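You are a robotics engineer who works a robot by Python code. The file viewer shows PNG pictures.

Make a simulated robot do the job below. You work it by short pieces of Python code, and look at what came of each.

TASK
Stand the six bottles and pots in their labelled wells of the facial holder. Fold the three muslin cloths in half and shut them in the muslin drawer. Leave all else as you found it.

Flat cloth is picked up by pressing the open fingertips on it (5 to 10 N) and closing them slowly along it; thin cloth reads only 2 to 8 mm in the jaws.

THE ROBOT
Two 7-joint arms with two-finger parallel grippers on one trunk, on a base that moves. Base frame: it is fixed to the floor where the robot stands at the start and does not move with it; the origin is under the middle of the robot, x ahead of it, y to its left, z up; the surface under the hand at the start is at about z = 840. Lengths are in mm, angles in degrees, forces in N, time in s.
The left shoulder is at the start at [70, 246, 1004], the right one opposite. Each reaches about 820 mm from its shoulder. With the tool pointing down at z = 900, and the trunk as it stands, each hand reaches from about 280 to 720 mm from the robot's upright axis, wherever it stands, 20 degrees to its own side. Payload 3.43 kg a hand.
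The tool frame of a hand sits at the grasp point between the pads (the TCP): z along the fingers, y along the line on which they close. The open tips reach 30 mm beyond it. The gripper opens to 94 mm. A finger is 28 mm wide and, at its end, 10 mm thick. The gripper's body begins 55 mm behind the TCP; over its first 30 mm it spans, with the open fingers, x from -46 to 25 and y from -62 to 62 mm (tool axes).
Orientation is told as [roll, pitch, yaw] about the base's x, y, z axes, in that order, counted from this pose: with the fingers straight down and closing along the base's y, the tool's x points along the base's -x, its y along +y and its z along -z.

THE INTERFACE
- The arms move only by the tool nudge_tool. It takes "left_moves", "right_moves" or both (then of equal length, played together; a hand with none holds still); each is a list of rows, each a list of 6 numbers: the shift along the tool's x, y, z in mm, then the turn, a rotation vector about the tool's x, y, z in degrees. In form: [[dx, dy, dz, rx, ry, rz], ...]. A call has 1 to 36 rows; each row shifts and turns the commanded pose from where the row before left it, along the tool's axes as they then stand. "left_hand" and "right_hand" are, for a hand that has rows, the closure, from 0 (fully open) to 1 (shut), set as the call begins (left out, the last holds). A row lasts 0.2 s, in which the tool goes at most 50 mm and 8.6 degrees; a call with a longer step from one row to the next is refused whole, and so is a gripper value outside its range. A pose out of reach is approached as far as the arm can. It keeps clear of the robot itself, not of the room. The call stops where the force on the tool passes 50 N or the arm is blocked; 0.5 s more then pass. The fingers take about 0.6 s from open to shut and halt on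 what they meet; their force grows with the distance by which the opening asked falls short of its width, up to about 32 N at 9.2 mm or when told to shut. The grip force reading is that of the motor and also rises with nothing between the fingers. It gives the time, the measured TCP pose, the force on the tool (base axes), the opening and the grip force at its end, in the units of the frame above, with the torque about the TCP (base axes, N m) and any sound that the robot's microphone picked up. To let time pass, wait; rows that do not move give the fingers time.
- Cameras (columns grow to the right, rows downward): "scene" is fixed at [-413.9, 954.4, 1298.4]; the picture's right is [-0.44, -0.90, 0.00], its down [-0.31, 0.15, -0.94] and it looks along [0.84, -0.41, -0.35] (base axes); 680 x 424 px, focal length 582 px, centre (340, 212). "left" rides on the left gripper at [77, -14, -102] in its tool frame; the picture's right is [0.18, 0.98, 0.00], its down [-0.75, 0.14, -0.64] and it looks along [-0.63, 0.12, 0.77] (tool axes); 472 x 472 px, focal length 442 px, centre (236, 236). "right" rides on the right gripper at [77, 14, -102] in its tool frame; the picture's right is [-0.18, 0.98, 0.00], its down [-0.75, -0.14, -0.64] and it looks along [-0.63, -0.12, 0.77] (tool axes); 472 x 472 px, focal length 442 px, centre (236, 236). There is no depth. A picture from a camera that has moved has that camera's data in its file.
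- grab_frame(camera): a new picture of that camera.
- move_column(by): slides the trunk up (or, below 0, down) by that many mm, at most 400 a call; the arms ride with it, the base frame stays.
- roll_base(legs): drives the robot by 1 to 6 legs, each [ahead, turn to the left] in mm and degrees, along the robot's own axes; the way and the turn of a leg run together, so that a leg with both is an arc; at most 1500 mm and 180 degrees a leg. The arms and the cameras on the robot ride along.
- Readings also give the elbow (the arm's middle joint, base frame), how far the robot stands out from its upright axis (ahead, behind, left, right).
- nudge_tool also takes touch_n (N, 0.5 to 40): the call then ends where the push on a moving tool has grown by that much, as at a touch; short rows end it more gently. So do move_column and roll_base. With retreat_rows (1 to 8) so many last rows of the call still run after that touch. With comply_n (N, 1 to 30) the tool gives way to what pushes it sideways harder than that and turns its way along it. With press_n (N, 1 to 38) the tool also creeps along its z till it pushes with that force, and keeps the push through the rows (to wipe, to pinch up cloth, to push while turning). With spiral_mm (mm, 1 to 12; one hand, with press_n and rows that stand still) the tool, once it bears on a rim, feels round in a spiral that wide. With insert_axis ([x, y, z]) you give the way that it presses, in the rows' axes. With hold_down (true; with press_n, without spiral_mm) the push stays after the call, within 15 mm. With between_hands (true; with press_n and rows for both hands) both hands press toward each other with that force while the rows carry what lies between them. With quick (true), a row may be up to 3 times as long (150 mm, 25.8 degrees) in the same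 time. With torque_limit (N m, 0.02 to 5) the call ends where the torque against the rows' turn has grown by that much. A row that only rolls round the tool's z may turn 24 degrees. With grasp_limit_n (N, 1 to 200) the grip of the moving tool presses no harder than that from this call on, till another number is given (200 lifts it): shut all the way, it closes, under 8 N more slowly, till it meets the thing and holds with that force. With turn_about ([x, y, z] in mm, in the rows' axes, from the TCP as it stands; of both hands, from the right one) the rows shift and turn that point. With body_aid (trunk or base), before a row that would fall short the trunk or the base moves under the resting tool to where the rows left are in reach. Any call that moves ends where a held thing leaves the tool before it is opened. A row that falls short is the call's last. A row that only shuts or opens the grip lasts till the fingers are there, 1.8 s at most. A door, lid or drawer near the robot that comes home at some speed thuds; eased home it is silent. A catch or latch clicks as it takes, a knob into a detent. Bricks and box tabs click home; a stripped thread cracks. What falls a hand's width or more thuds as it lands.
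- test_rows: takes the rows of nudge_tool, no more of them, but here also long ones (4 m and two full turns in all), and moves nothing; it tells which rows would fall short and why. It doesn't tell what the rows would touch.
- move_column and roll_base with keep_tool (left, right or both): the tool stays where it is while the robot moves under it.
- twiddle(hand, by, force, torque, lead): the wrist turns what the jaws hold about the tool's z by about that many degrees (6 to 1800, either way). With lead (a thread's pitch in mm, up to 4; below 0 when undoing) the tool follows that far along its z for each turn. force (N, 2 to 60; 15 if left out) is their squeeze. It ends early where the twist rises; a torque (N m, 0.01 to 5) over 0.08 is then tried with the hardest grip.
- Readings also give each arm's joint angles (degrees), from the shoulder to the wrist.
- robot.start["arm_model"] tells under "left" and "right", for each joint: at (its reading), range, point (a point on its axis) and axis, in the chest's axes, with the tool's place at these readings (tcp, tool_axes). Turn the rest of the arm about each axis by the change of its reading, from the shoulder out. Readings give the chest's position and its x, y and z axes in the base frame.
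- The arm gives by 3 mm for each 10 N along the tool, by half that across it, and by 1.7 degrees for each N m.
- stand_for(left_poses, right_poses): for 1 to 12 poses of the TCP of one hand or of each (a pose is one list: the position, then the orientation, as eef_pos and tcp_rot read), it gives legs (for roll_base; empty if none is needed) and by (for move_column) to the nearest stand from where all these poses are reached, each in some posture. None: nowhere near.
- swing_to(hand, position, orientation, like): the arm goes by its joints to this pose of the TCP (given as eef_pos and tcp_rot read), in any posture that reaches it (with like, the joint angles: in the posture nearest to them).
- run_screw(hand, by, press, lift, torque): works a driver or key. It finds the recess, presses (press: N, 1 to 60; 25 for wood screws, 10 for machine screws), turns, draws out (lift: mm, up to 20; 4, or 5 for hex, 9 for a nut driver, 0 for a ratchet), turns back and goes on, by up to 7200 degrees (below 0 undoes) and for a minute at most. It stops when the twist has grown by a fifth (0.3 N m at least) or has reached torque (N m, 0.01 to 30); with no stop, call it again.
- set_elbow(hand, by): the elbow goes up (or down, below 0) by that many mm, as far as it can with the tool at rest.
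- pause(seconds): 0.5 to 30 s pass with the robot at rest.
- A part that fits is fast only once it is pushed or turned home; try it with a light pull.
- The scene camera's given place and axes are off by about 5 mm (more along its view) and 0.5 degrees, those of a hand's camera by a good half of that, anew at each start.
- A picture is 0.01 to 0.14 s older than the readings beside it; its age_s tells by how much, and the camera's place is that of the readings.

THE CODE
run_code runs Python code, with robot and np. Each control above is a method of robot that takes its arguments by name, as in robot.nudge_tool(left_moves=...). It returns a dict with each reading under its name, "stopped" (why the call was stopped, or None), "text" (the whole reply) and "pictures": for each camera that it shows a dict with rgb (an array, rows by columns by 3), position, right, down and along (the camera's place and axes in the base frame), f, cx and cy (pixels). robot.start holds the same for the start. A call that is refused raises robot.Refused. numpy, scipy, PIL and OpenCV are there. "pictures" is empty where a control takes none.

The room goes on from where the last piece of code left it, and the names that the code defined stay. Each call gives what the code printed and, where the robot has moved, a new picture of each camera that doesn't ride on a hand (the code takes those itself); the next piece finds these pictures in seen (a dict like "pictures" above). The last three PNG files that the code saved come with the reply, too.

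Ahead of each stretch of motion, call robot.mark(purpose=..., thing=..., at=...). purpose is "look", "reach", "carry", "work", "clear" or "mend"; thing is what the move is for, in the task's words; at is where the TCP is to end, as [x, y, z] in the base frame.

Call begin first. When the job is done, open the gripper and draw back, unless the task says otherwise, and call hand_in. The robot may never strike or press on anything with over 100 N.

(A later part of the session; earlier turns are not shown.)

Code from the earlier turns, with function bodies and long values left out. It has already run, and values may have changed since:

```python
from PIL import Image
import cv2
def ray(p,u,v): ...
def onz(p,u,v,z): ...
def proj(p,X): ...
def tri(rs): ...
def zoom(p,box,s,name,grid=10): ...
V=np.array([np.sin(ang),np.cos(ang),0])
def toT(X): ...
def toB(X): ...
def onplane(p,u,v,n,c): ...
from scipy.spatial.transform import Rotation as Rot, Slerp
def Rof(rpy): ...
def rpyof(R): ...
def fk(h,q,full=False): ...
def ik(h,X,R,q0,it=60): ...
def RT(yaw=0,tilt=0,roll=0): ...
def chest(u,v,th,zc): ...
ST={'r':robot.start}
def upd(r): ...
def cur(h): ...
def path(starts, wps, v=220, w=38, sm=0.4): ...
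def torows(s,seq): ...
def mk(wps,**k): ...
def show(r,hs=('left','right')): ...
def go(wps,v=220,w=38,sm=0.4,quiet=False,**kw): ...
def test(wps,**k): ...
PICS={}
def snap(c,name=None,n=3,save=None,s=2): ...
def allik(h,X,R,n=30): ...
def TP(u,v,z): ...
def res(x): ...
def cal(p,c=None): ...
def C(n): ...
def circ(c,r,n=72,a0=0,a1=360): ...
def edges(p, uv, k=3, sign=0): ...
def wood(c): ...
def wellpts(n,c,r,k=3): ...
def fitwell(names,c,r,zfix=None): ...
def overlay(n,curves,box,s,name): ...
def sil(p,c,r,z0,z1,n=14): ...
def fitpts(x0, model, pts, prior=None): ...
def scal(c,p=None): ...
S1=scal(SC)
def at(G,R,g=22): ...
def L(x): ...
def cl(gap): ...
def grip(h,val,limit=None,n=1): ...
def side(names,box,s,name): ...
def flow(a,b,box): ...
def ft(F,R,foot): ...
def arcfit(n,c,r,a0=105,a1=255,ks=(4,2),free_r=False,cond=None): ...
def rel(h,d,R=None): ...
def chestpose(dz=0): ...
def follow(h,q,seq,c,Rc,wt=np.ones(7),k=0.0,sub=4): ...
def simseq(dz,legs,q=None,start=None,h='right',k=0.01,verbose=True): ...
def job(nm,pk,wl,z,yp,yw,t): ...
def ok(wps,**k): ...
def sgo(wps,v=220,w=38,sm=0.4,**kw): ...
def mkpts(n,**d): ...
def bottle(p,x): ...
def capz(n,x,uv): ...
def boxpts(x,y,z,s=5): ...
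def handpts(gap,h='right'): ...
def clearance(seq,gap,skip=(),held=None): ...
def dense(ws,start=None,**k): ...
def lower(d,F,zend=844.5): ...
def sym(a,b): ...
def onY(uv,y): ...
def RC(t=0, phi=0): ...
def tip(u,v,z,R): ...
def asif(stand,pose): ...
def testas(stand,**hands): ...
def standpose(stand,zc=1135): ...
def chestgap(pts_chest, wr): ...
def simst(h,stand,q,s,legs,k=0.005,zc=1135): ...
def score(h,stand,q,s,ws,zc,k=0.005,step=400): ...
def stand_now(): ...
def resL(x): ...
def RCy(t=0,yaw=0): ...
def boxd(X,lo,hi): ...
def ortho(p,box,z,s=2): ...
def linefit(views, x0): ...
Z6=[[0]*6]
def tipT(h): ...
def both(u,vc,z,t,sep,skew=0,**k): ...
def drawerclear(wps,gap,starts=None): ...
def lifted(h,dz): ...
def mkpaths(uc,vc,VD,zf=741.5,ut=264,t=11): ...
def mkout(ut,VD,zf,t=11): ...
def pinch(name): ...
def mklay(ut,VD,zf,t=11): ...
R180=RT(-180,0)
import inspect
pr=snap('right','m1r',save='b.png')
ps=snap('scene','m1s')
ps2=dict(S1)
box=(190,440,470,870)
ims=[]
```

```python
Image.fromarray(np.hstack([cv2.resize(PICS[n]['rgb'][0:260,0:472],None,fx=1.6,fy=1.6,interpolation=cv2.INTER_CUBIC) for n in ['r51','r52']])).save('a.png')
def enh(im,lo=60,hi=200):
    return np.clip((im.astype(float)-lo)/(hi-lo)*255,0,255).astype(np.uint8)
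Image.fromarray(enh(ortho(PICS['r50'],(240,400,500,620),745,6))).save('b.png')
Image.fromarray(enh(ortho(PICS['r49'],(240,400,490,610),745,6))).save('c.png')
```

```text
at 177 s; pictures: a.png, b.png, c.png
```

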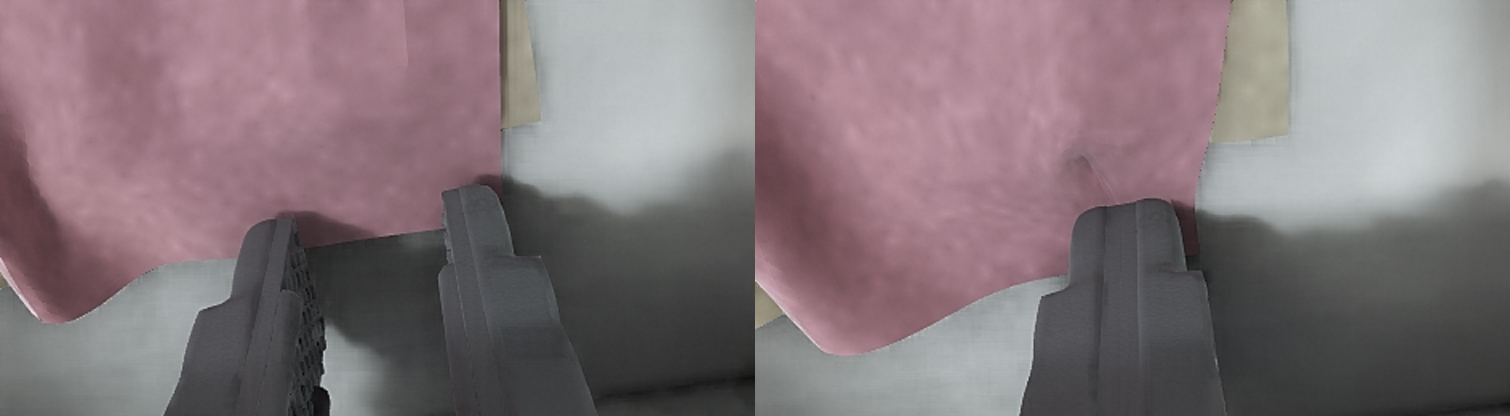

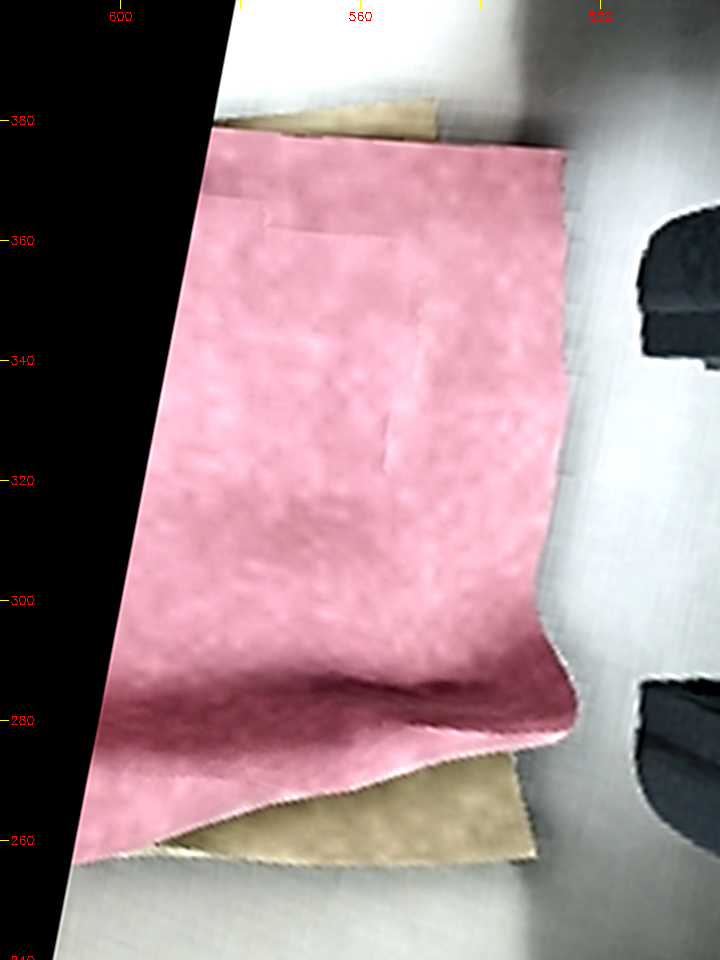

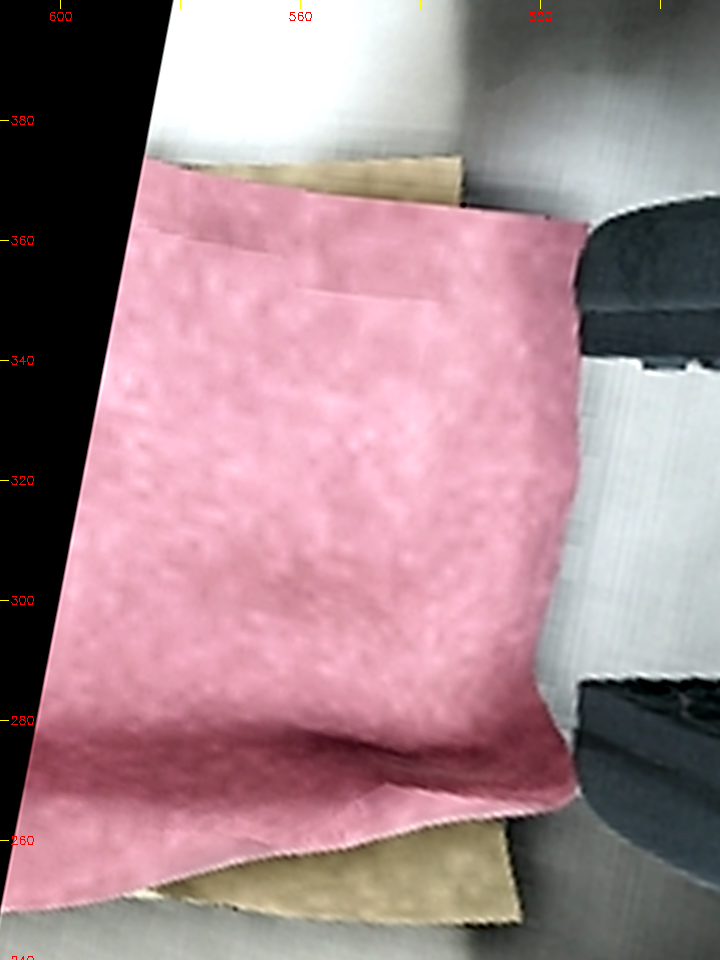

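```python
Rz=lambda a: Rot.from_rotvec([0,0,np.radians(a)]).as_matrix()
R8=Rz(8)@RC()
robot.mark(purpose='mend',thing='pink muslin cloth',at=L(tip(338,526.5,747,R8)[0]))
wps=[dict(right=tip(341,526,757,Rz(5)@RC()),v=25),dict(right=tip(338,526.5,748,R8),v=25)]
sgo(wps,right_hand=cl(52))
print(tipT('right'),tipT('left'))
pr=snap('right','r54',save='a.png')
Image.fromarray(ortho(pr,(240,420,470,620),743,5)).save('b.png')
```

```text
t 178.7 stopped: None | base [70.5, 576.8, -7.2] chest z 1255.4
  right T [338.4 526.3 778.2] rot [ -0.1   0.1 -92.2] F [0.4 0.4 0.5] gap 52.3 grip 0.0 q [ 50.  31.  85. 100.  26.  86. -44.] elbow [ 257.  222. 1086.]
  > right joints allow a turn about the tool's z of: [270.0, -160.0]
[338.36013895 526.3780506  748.20009139] [385.00932195 748.08086972 741.50045692]
at 179 s; pictures: scene, a.png, b.png
```

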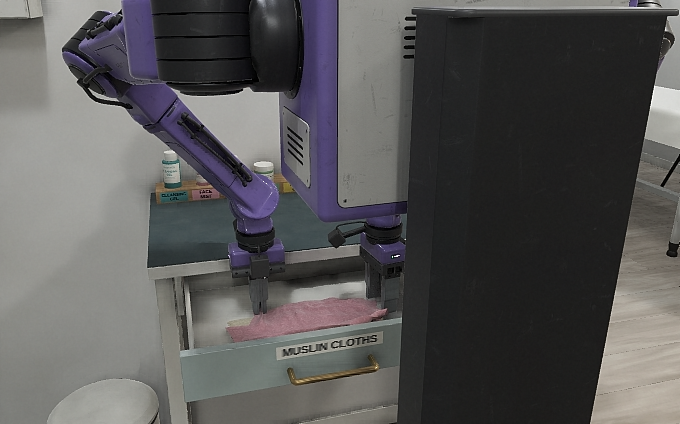

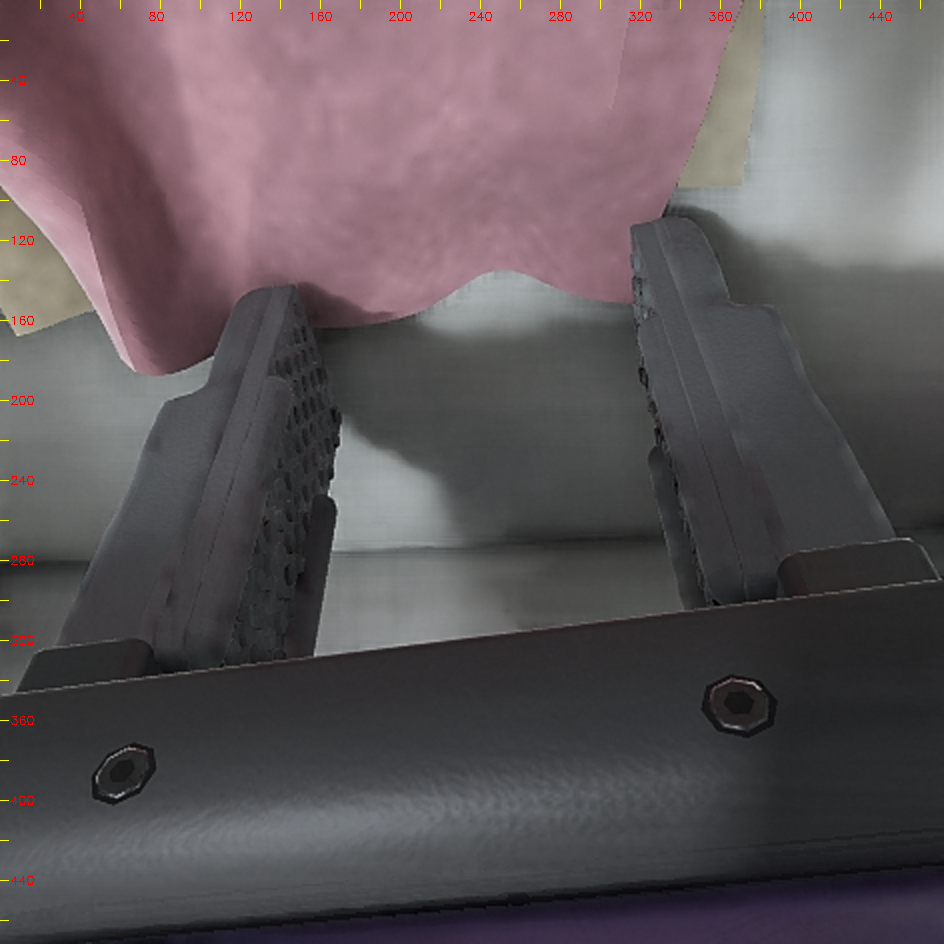

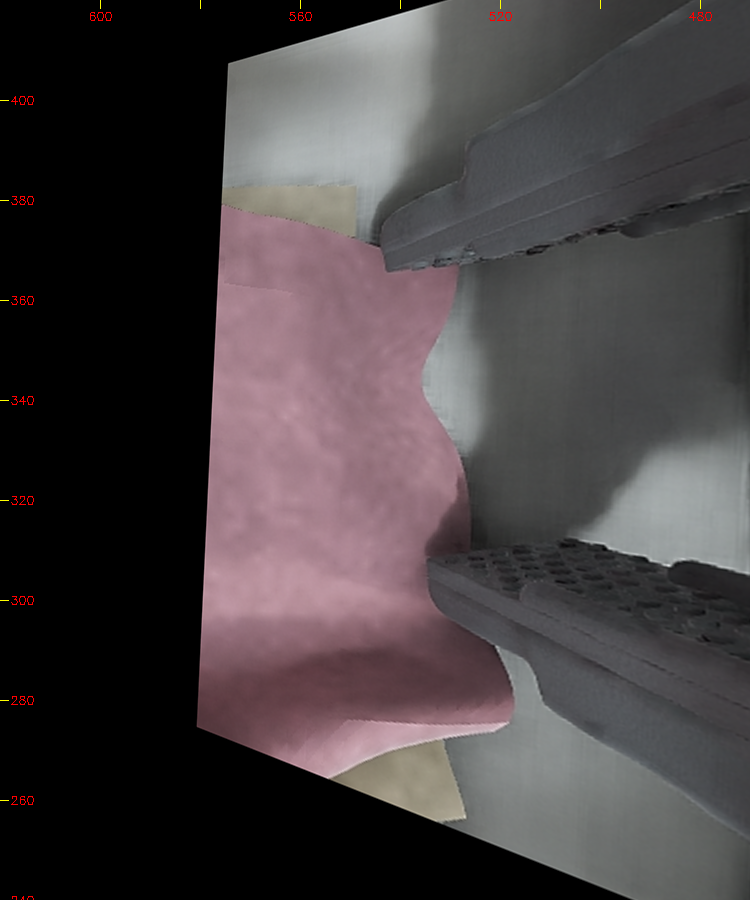

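```python
r=upd(robot.nudge_tool(right_moves=Z6*5,press_n=7));show(r)
assert r['right_force'][2]>4
r=upd(robot.nudge_tool(right_moves=Z6*6,press_n=7,right_hand=1.0,grasp_limit_n=22));show(r)
print(tipT('right'),tipT('left'))
pr=snap('right','r55',save='a.png')
Image.fromarray(ortho(pr,(240,420,470,620),743,5)).save('b.png')
```

```text
t 179.8 stopped: None | base [70.5, 576.8, -7.2] chest z 1255.6
  left T [385.  748.2 771.6] rot [  0.3   0.  169.7] F [0.8 0.2 6.7] gap 1.9 grip 19.4 q [ 86.  25.  42.  93. -86. -48. -96.] elbow [ 290.  945. 1216.]
  right T [337.9 526.8 771.5] rot [ -0.1   0.2 -92.1] F [-0.2 -0.5  7.6] gap 52.3 grip 0.0 q [ 50.  31.  85.  98.  26.  85. -44.] elbow [ 255.  225. 1083.]
  > right joints allow a turn about the tool's z of: [270.0, -160.0]
t 182.6 stopped: None | base [70.5, 576.8, -7.2] chest z 1255.4
  left T [385.  748.2 771.5] rot [  0.3   0.  169.7] F [ 0.1 -0.2  7.4] gap 1.9 grip 19.9 q [ 86.  25.  42.  94. -86. -48. -96.] elbow [ 290.  945. 1216.]
  right T [338.5 527.3 771.4] rot [ -0.1   0.2 -92. ] F [0.1 1.5 6.8] gap 11.8 grip 18.7 q [ 50.  31.  85.  98.  26.  85. -44.] elbow [ 256.  225. 1083.]
  > right joints allow a turn about the tool's z of: [270.0, -160.0]
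[338.39183783 527.35080239 741.40022846] [384.9632275  748.06315793 741.50041123]
at 183 s; pictures: scene, a.png, b.png
```

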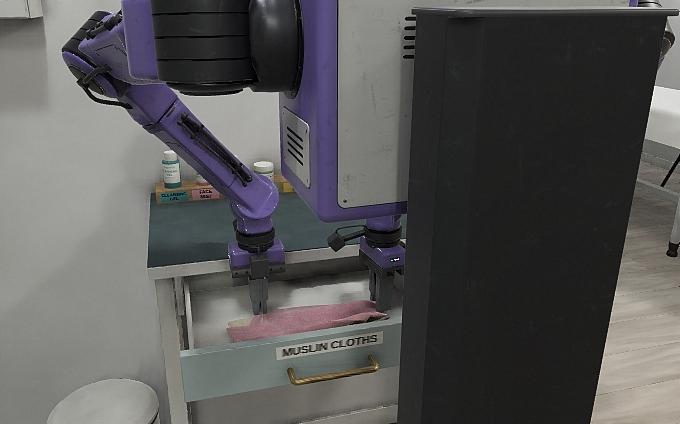

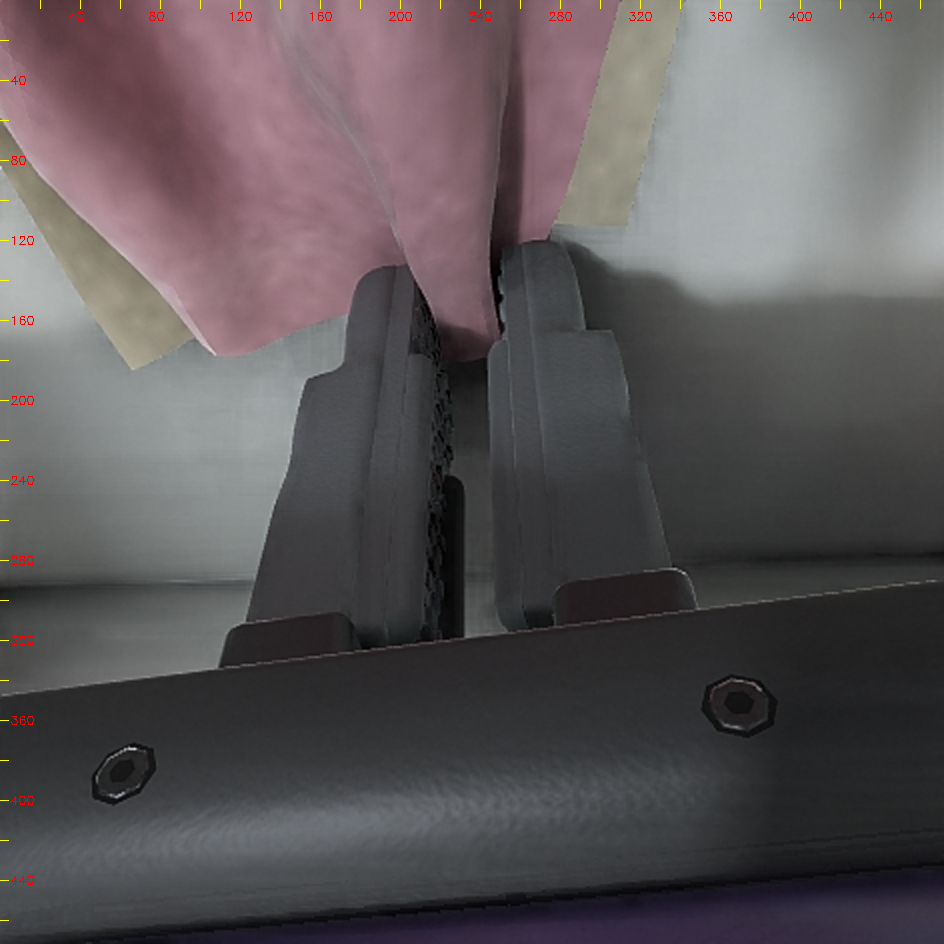

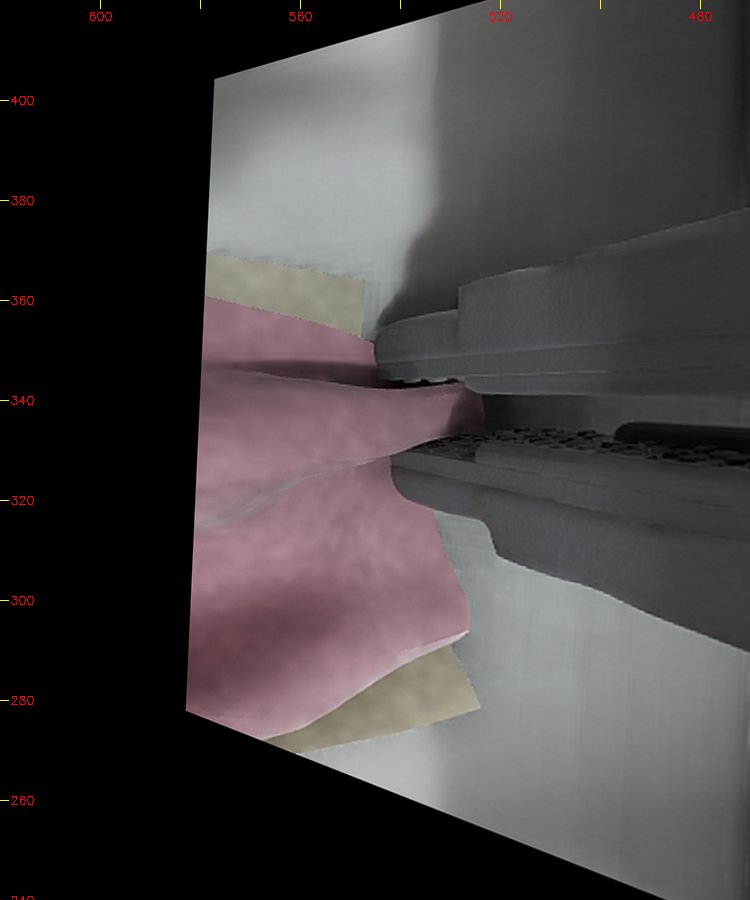

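```python
robot.mark(purpose='mend',thing='pink muslin cloth',at=L(tip(375,750,775,R180)[0]))
wps=[dict(left=tip(383,748,755,R180),right=tip(338,527,755,R8),v=30),dict(left=tip(374,750,775,R180),right=tip(334,529,772,R8),v=40)]
sgo(wps)
print(tipT('right'),tipT('left'))
pr=snap('right','r56',save='a.png')
ps=snap('scene','s15');zoom(ps,(200,260,420,360),5,'b.png',20)
```

```text
t 184.7 stopped: None | base [70.5, 576.8, -7.2] chest z 1255.4
  left T [374.5 751.3 801.9] rot [-1.000e-01  1.000e-01  1.702e+02] F [0.8 0.6 0.3] gap 1.9 grip 19.4 q [ 92.  27.  40. 101. -87. -49. -92.] elbow [ 288.  956. 1243.]
  right T [333.9 529.  799.2] rot [  0.3  -0.2 -92.1] F [-0.1  0.6  0.2] gap 11.8 grip 17.8 q [ 53.  32.  84. 104.  26.  89. -43.] elbow [ 263.  219. 1096.]
  > left joints allow a turn about the tool's z of: [80.0, -360.0]
  > right joints allow a turn about the tool's z of: [270.0, -170.0]
[334.05548108 528.89810462 769.200594  ] [374.50898276 751.38007535 771.90009139]
at 185 s; pictures: scene, a.png, b.png
```

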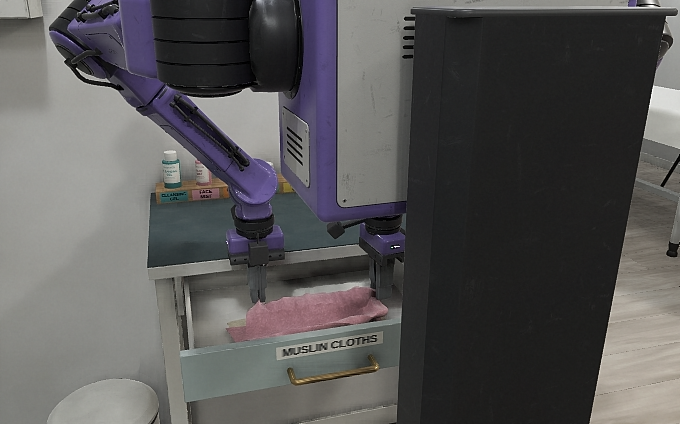

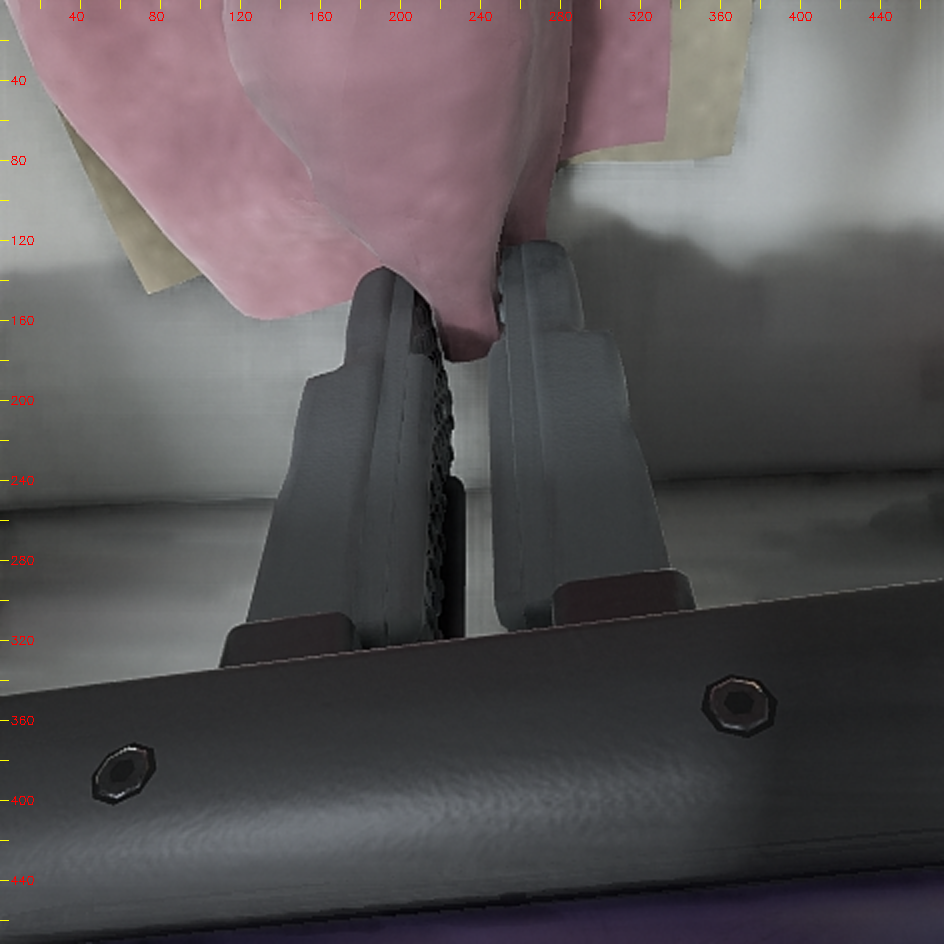

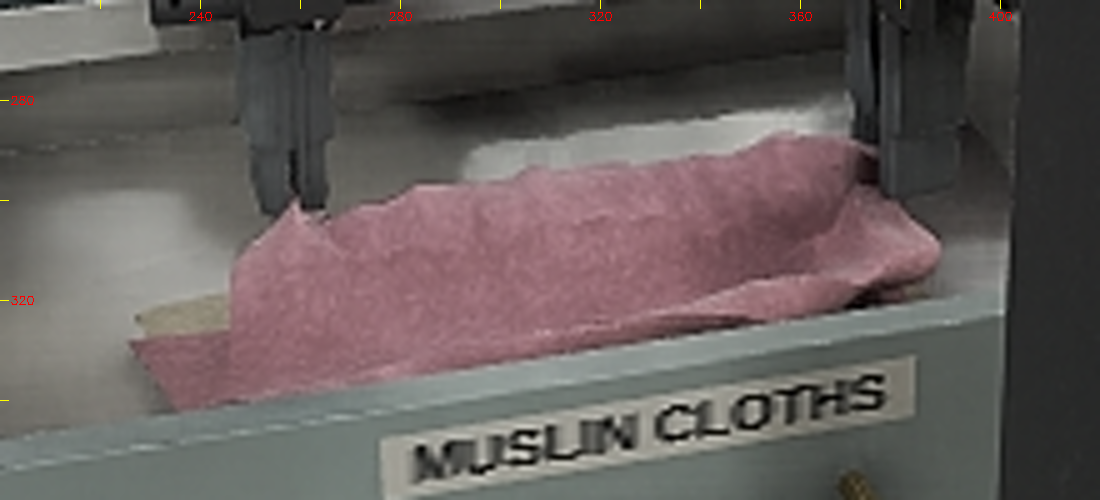

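```python
Image.fromarray(ortho(pr,(240,420,470,620),744,5)).save('a.png')
ps2=dict(S1);ps2['rgb']=ps['rgb']
Image.fromarray(ortho(ps2,(170,450,460,880),745,2.5)).save('b.png')
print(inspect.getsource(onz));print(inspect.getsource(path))
print(toT(onz(pr,(333,70),746)),toT(onz(pr,(366,77),743)),toT(onz(pr,(74,146),743)))
print(toT(onz(ps2,(226,328.3),746)))
def RY(R,t): return Rot.from_rotvec(-np.radians(t)*V).as_matrix()@R
for t in [0,-10,-20]:
  for u in [240,220,200]:
    wps=[dict(left=tip(330,765,850,R180),right=tip(315,543,835,R8)),dict(left=tip(u,780,865,RY(R180,t)),right=tip(u+20,558,850,RY(R8,t)))]
    print(t,u,ok(wps))
```

```text
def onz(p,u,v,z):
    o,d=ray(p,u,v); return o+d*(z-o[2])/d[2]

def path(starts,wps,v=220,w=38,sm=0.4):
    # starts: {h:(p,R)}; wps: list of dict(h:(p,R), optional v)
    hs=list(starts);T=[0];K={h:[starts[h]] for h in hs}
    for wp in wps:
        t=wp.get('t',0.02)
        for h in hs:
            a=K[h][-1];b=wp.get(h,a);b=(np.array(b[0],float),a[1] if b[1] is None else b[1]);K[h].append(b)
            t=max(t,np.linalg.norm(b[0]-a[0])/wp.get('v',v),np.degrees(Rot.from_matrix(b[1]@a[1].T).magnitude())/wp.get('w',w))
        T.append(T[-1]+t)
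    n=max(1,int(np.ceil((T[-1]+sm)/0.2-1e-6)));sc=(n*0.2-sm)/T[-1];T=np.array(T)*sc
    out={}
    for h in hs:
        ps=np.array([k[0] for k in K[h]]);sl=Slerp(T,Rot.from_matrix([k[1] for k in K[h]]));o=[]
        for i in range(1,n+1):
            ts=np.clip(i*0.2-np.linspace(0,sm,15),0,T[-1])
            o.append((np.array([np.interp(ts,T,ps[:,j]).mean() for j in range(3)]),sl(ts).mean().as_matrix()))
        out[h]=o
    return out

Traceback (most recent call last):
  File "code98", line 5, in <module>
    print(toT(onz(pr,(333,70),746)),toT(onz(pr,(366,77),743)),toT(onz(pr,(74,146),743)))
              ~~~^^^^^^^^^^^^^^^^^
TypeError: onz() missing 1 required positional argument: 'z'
at 185 s; pictures: a.png, b.png
```

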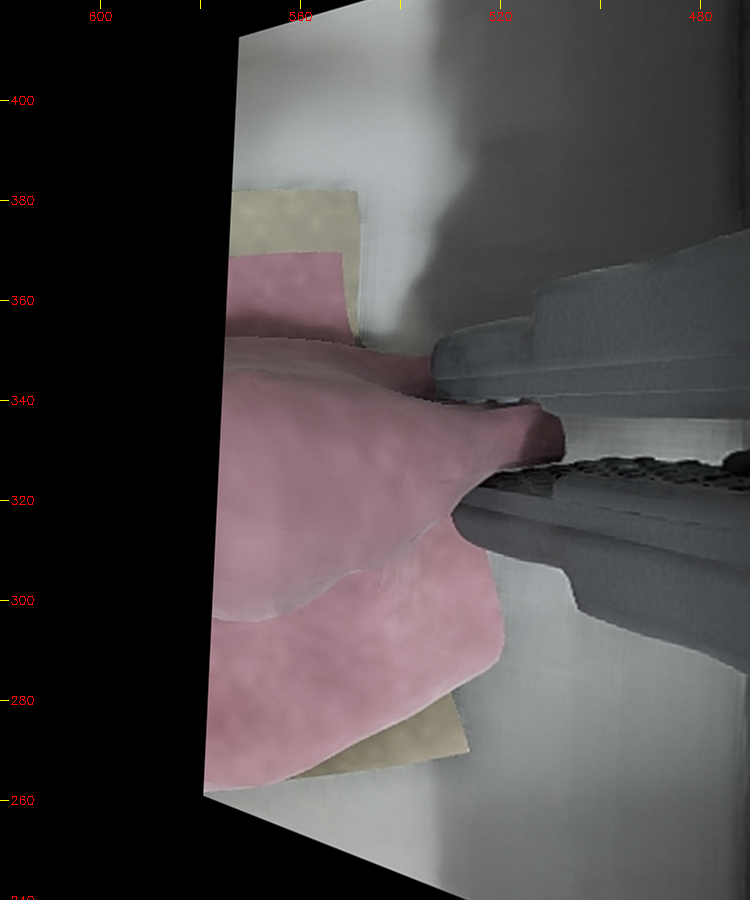

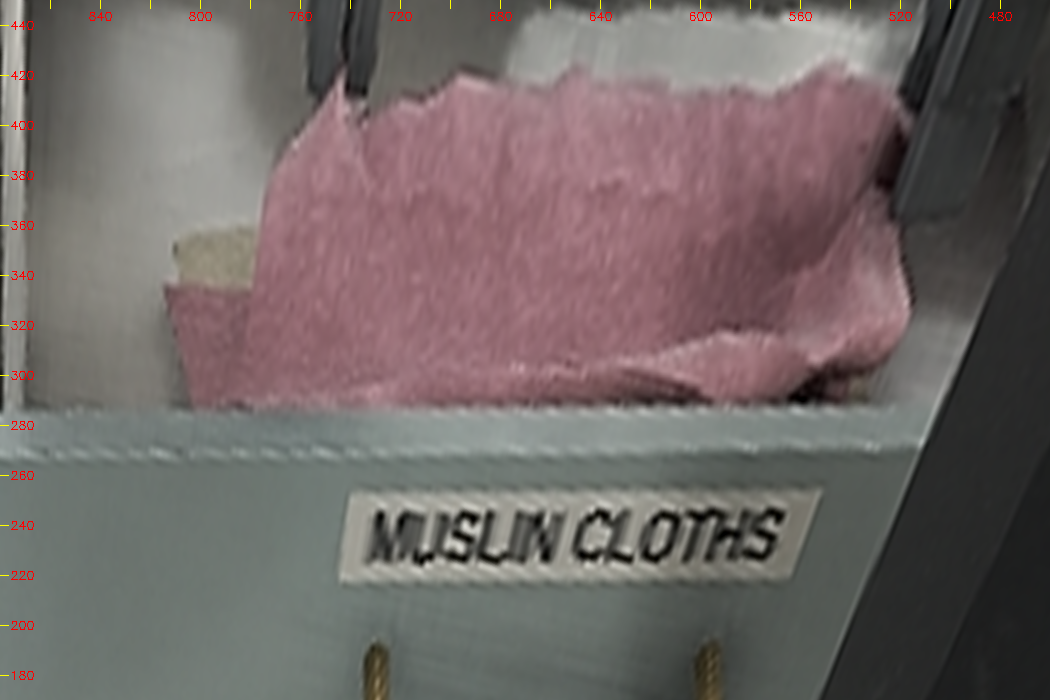

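```python
def LR(l,r,tl=0,tr=0,**k): return dict(left=tip(*l,RY(R180,tl)),right=tip(*r,RY(R8,tr)),**k)
def RY(R,t): return Rot.from_rotvec(-np.radians(t)*V).as_matrix()@R
for tl,tr in [(0,0),(0,-8),(-8,-15)]:
    peel=[LR((335,760,845),(318,538,815),v=90),LR((275,770,882),(288,546,846),tl/2,tr/2,v=90),LR((235,772,868),(258,548,828),tl,tr,v=70),LR((207,771,840),(234,547,805),tl,tr,v=60)]
    print(tl,tr,ok(peel))
```

```text
0 0 True
0 -8 True
-8 -15 True
at 185 s; pictures: scene
```

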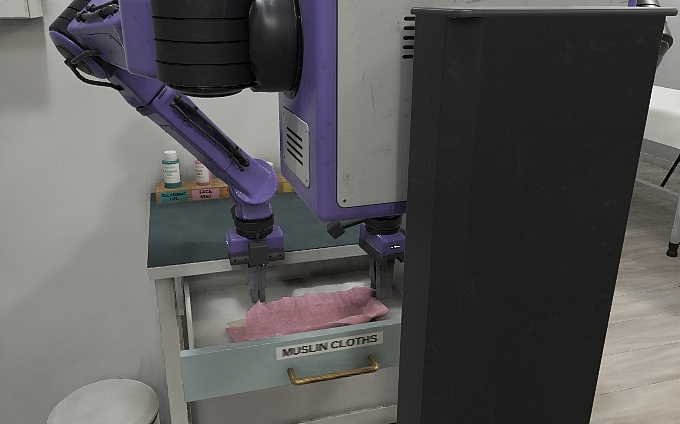

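```python
peel=[LR((335,760,845),(318,538,815),v=90),LR((275,770,882),(288,546,846),v=90),LR((235,772,868),(258,548,828),v=70),LR((209,771,842),(235,547,806),v=60)]
print(drawerclear(peel,12))
robot.mark(purpose='mend',thing='pink muslin cloth',at=L(peel[-1]['left'][0]))
sgo(peel)
print(tipT('right'),tipT('left'))
pr=snap('right','r57',save='a.png');pl=snap('left','l22',save='c.png')
ps=snap('scene','s16');zoom(ps,(200,230,420,360),5,'b.png',20)
```

```text
{'l_front': 33, 'l_table': 28, 'l_floor': 34, 'r_front': 20, 'r_table': 24, 'r_floor': 30}
t 188.6 stopped: None | base [70.5, 576.8, -7.2] chest z 1255.0
  left T [207.9 770.6 871.7] rot [  0.    0.2 169.7] F [ 0.6 -0.2  0.4] gap 1.9 grip 19.9 q [ 104.   41.   31.  140. -111.  -60.  -60.] elbow [ 244. 1021. 1283.]
  right T [235.  547.2 835.8] rot [ -0.2   0.  -92. ] F [0.7 0.6 0. ] gap 11.8 grip 18.0 q [ 53.  32.  78. 121.  17.  98. -30.] elbow [ 263.  219. 1094.]
  > left joints allow a turn about the tool's z of: [180.0, -240.0]
  > right joints allow a turn about the tool's z of: [280.0, -210.0]
[234.8540747  547.2150628  805.80018277] [208.00092363 770.64385929 841.70018277]
at 189 s; pictures: scene, a.png, c.png, b.png
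```

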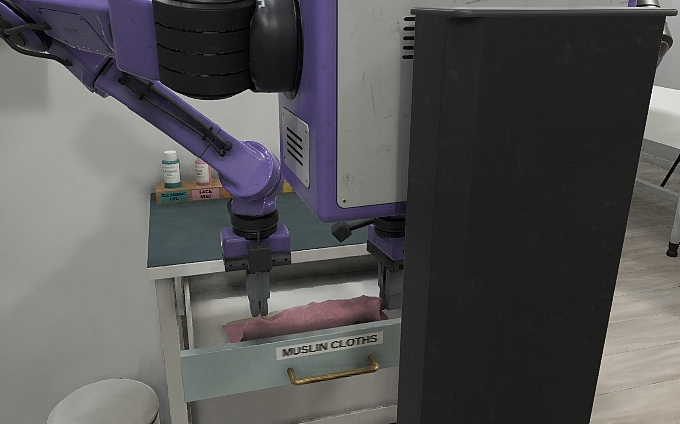

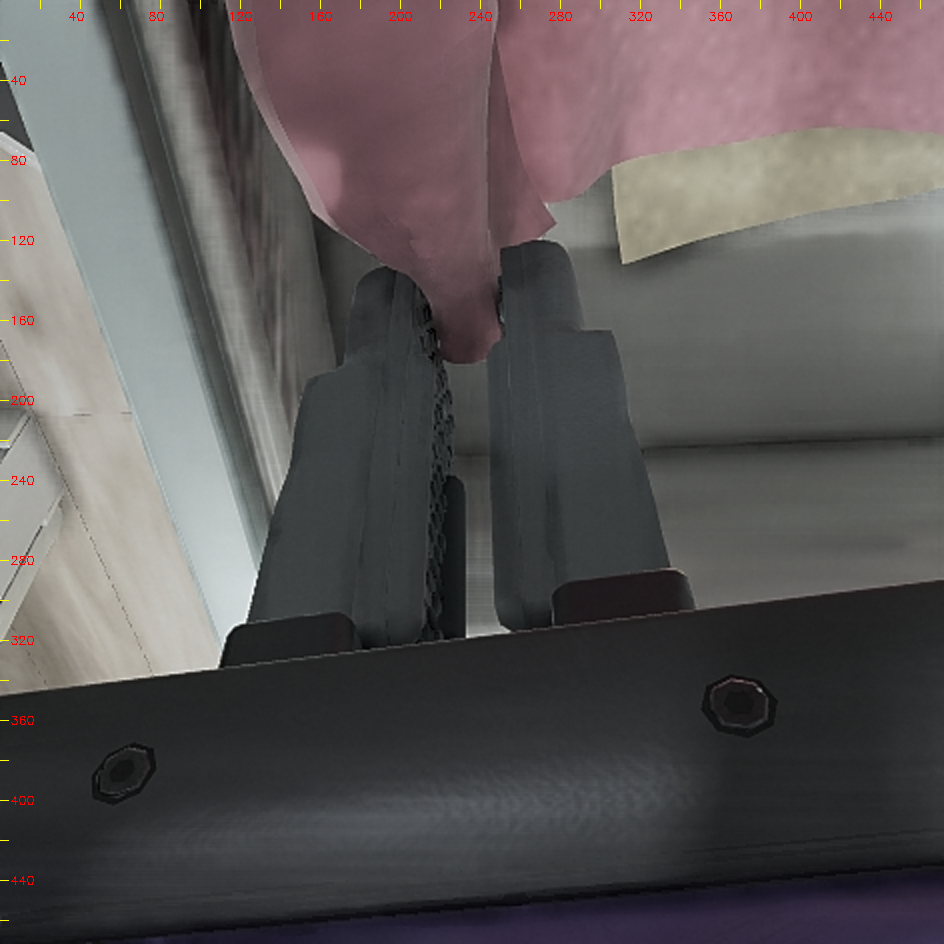

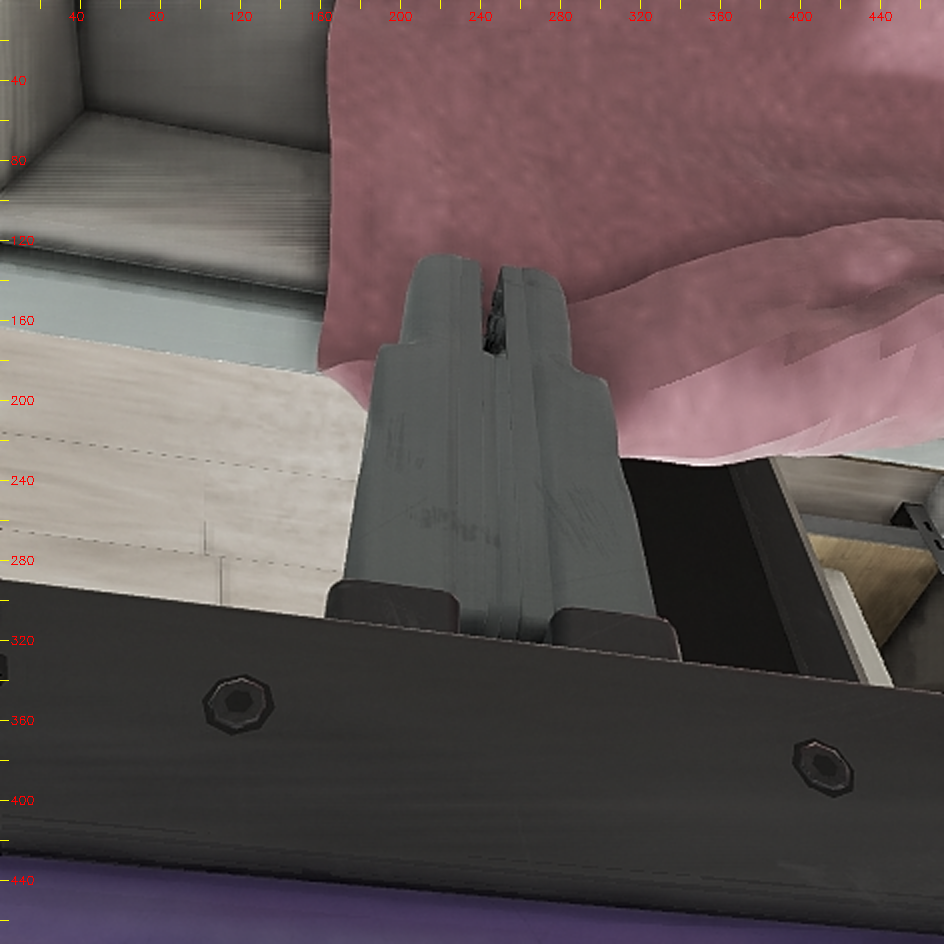

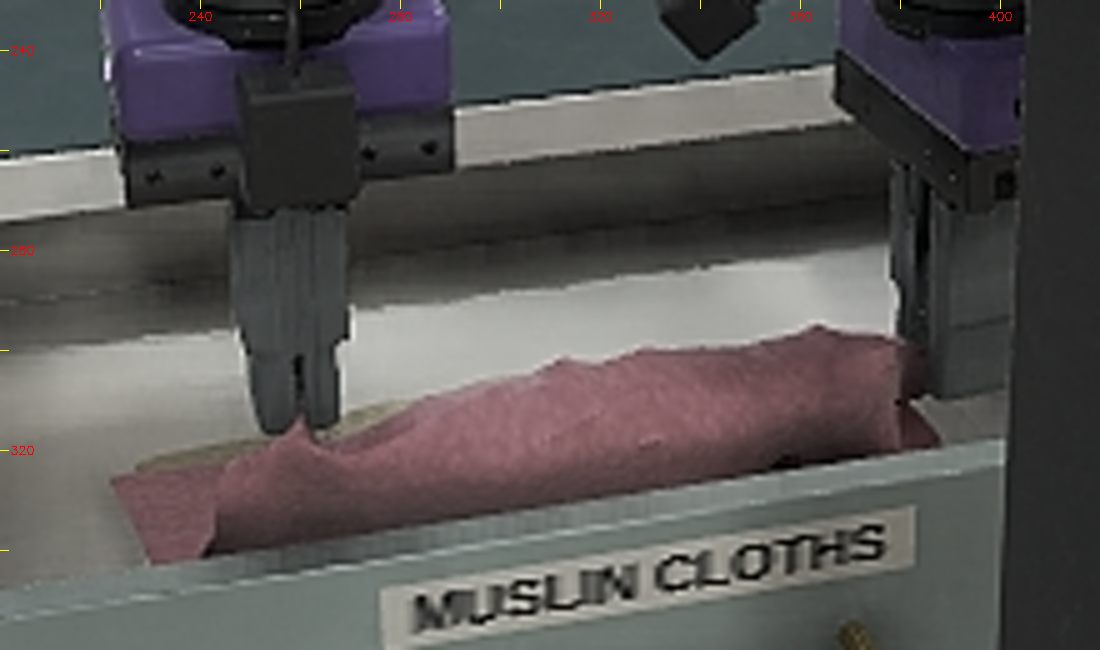

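```python
ps2=dict(S1);ps2['rgb']=ps['rgb']
print('BL',toT(onz(ps2,222.3,326,746)))
Image.fromarray(ortho(pr,(170,420,470,640),744,4)).save('a.png')
# left top corner
def tri2(p1,a,p2,b):
    o1,d1=ray(p1,*a);o2,d2=ray(p2,*b);t=np.linalg.lstsq(np.c_[d1,-d2],o2-o1,rcond=None)[0];return toT((o1+t[0]*d1+o2+t[1]*d2)/2).round(1),np.linalg.norm(o1+t[0]*d1-o2-t[1]*d2).round(1)
print(tri2(pl,(159,184),ps2,(243,324.5)))
print(tri2(pl,(163,75),ps2,(240.5,341)))
Image.fromarray(enh(ortho(pl,(150,300,680,880),744,4),40,200)).save('b.png')
```

```text
BL [343.46936656 819.89703493 746.        ]
(array([190.7, 797. , 835.4]), np.float64(0.9))
(array([214.9, 801.5, 792.5]), np.float64(1.6))
at 189 s; pictures: a.png, b.png
```

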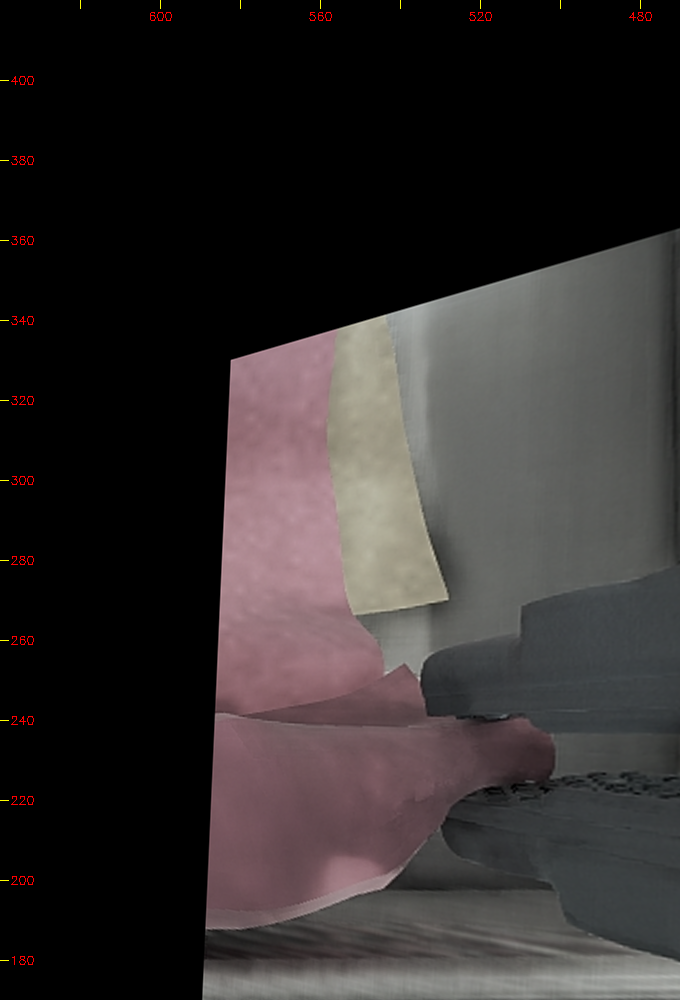

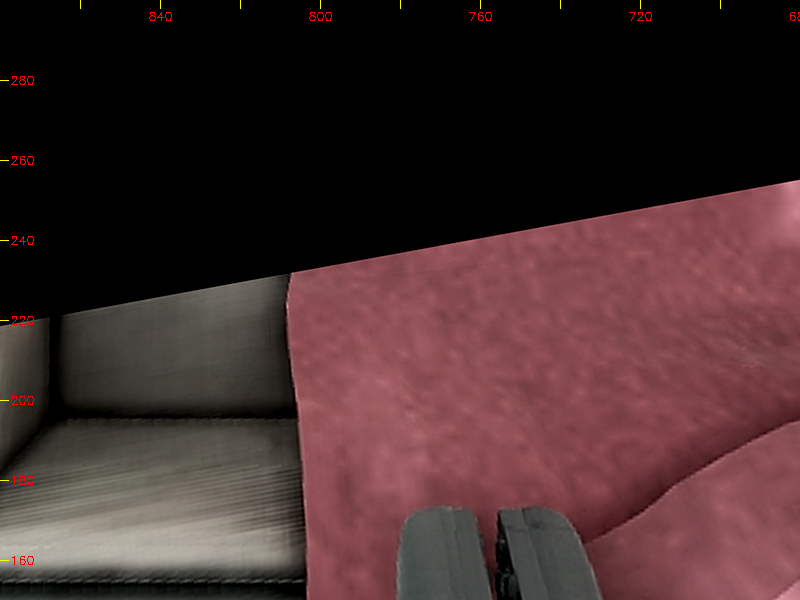

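```python
lay=[LR((268,780,849),(275,551,806),v=80),LR((315,787,807),(305,554,785),v=80),LR((347,792,756),(331,556,755),v=65)]
print(drawerclear(lay,12))
robot.mark(purpose='mend',thing='pink muslin cloth',at=L(lay[-1]['left'][0]))
sgo(lay)
print(tipT('right'),tipT('left'))
pr=snap('right','r58');pl=snap('left','l23')
Image.fromarray(np.hstack([pl['rgb'],pr['rgb']])).save('a.png')
ps=snap('scene','s17');ps2=dict(S1);ps2['rgb']=ps['rgb']
Image.fromarray(ortho(ps2,(170,450,460,880),747,2.5)).save('b.png')
Image.fromarray(ortho(pr,(220,420,490,640),746,4)).save('c.png')
```

```text
{'l_front': 34, 'l_table': 30, 'l_lw': 38, 'l_floor': 14, 'r_front': 22, 'r_table': 18, 'r_floor': 14}
t 191.9 stopped: None | base [70.5, 576.8, -7.2] chest z 1254.8
  left T [347.3 792.6 786.3] rot [1.0e-01 1.0e-01 1.7e+02] F [-0.  -2.2  0.9] gap 1.9 grip 19.4 q [ 92.  33.  36. 106. -95. -46. -92.] elbow [ 271.  986. 1241.]
  right T [331.4 556.4 785.2] rot [ -0.1   0.1 -92. ] F [ 0.1  3.  -0.3] gap 11.8 grip 18.3 q [ 51.  27.  84.  99.  25.  89. -42.] elbow [ 265.  245. 1082.]
  > left joints allow a turn about the tool's z of: [80.0, -260.0]
  > right joints allow a turn about the tool's z of: [270.0, -160.0]
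[331.38846751 556.42111244 755.20009139] [347.35671878 792.5564723  756.30009139]
at 192 s; pictures: scene, a.png, b.png, c.png
```

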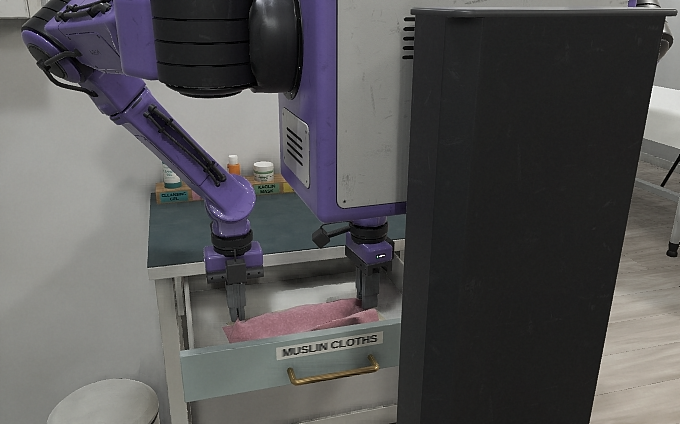

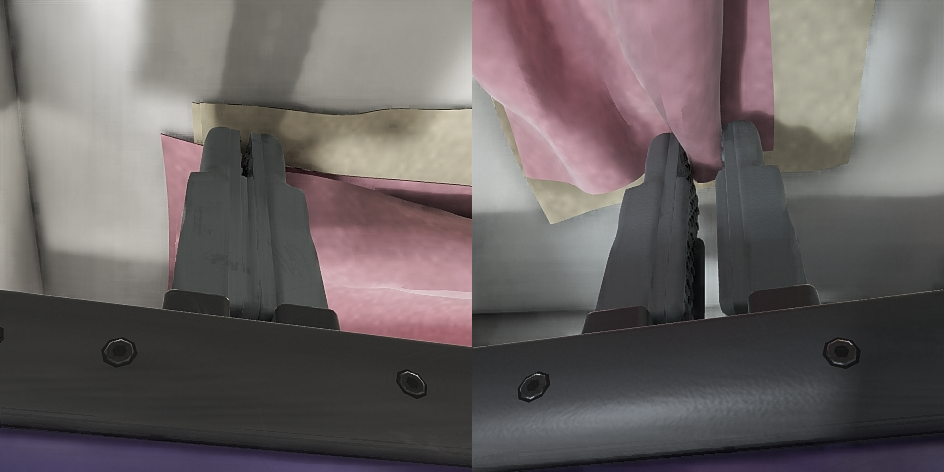

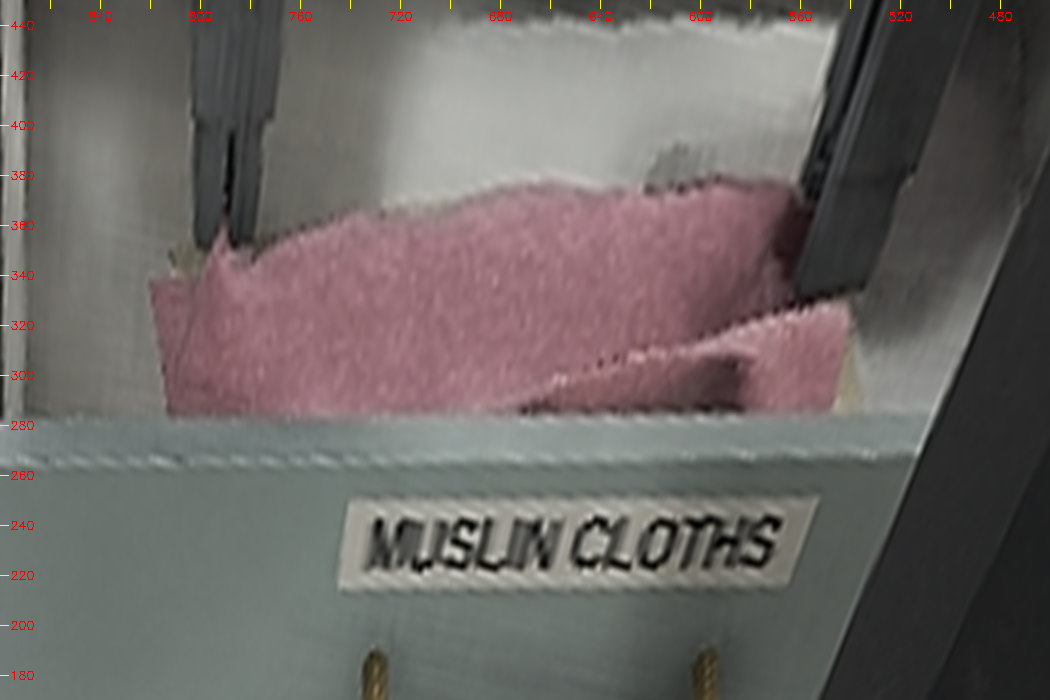

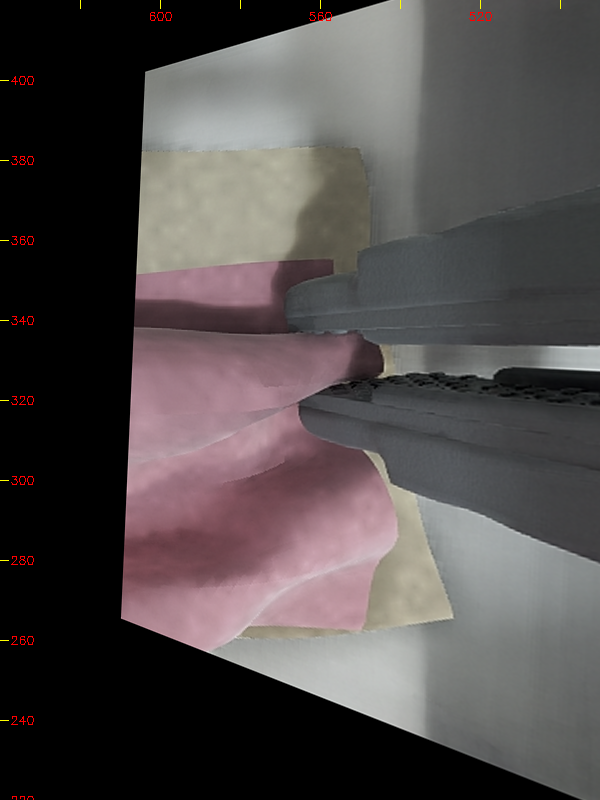

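```python
Image.fromarray(ortho(pl,(240,420,680,860),746,4)).save('a.png')
zoom(ps,(200,280,420,360),5,'b.png',20)
zoom(pr,(0,0,472,300),2,'c.png',20)
```

```text
at 192 s; pictures: a.png, b.png, c.png
```

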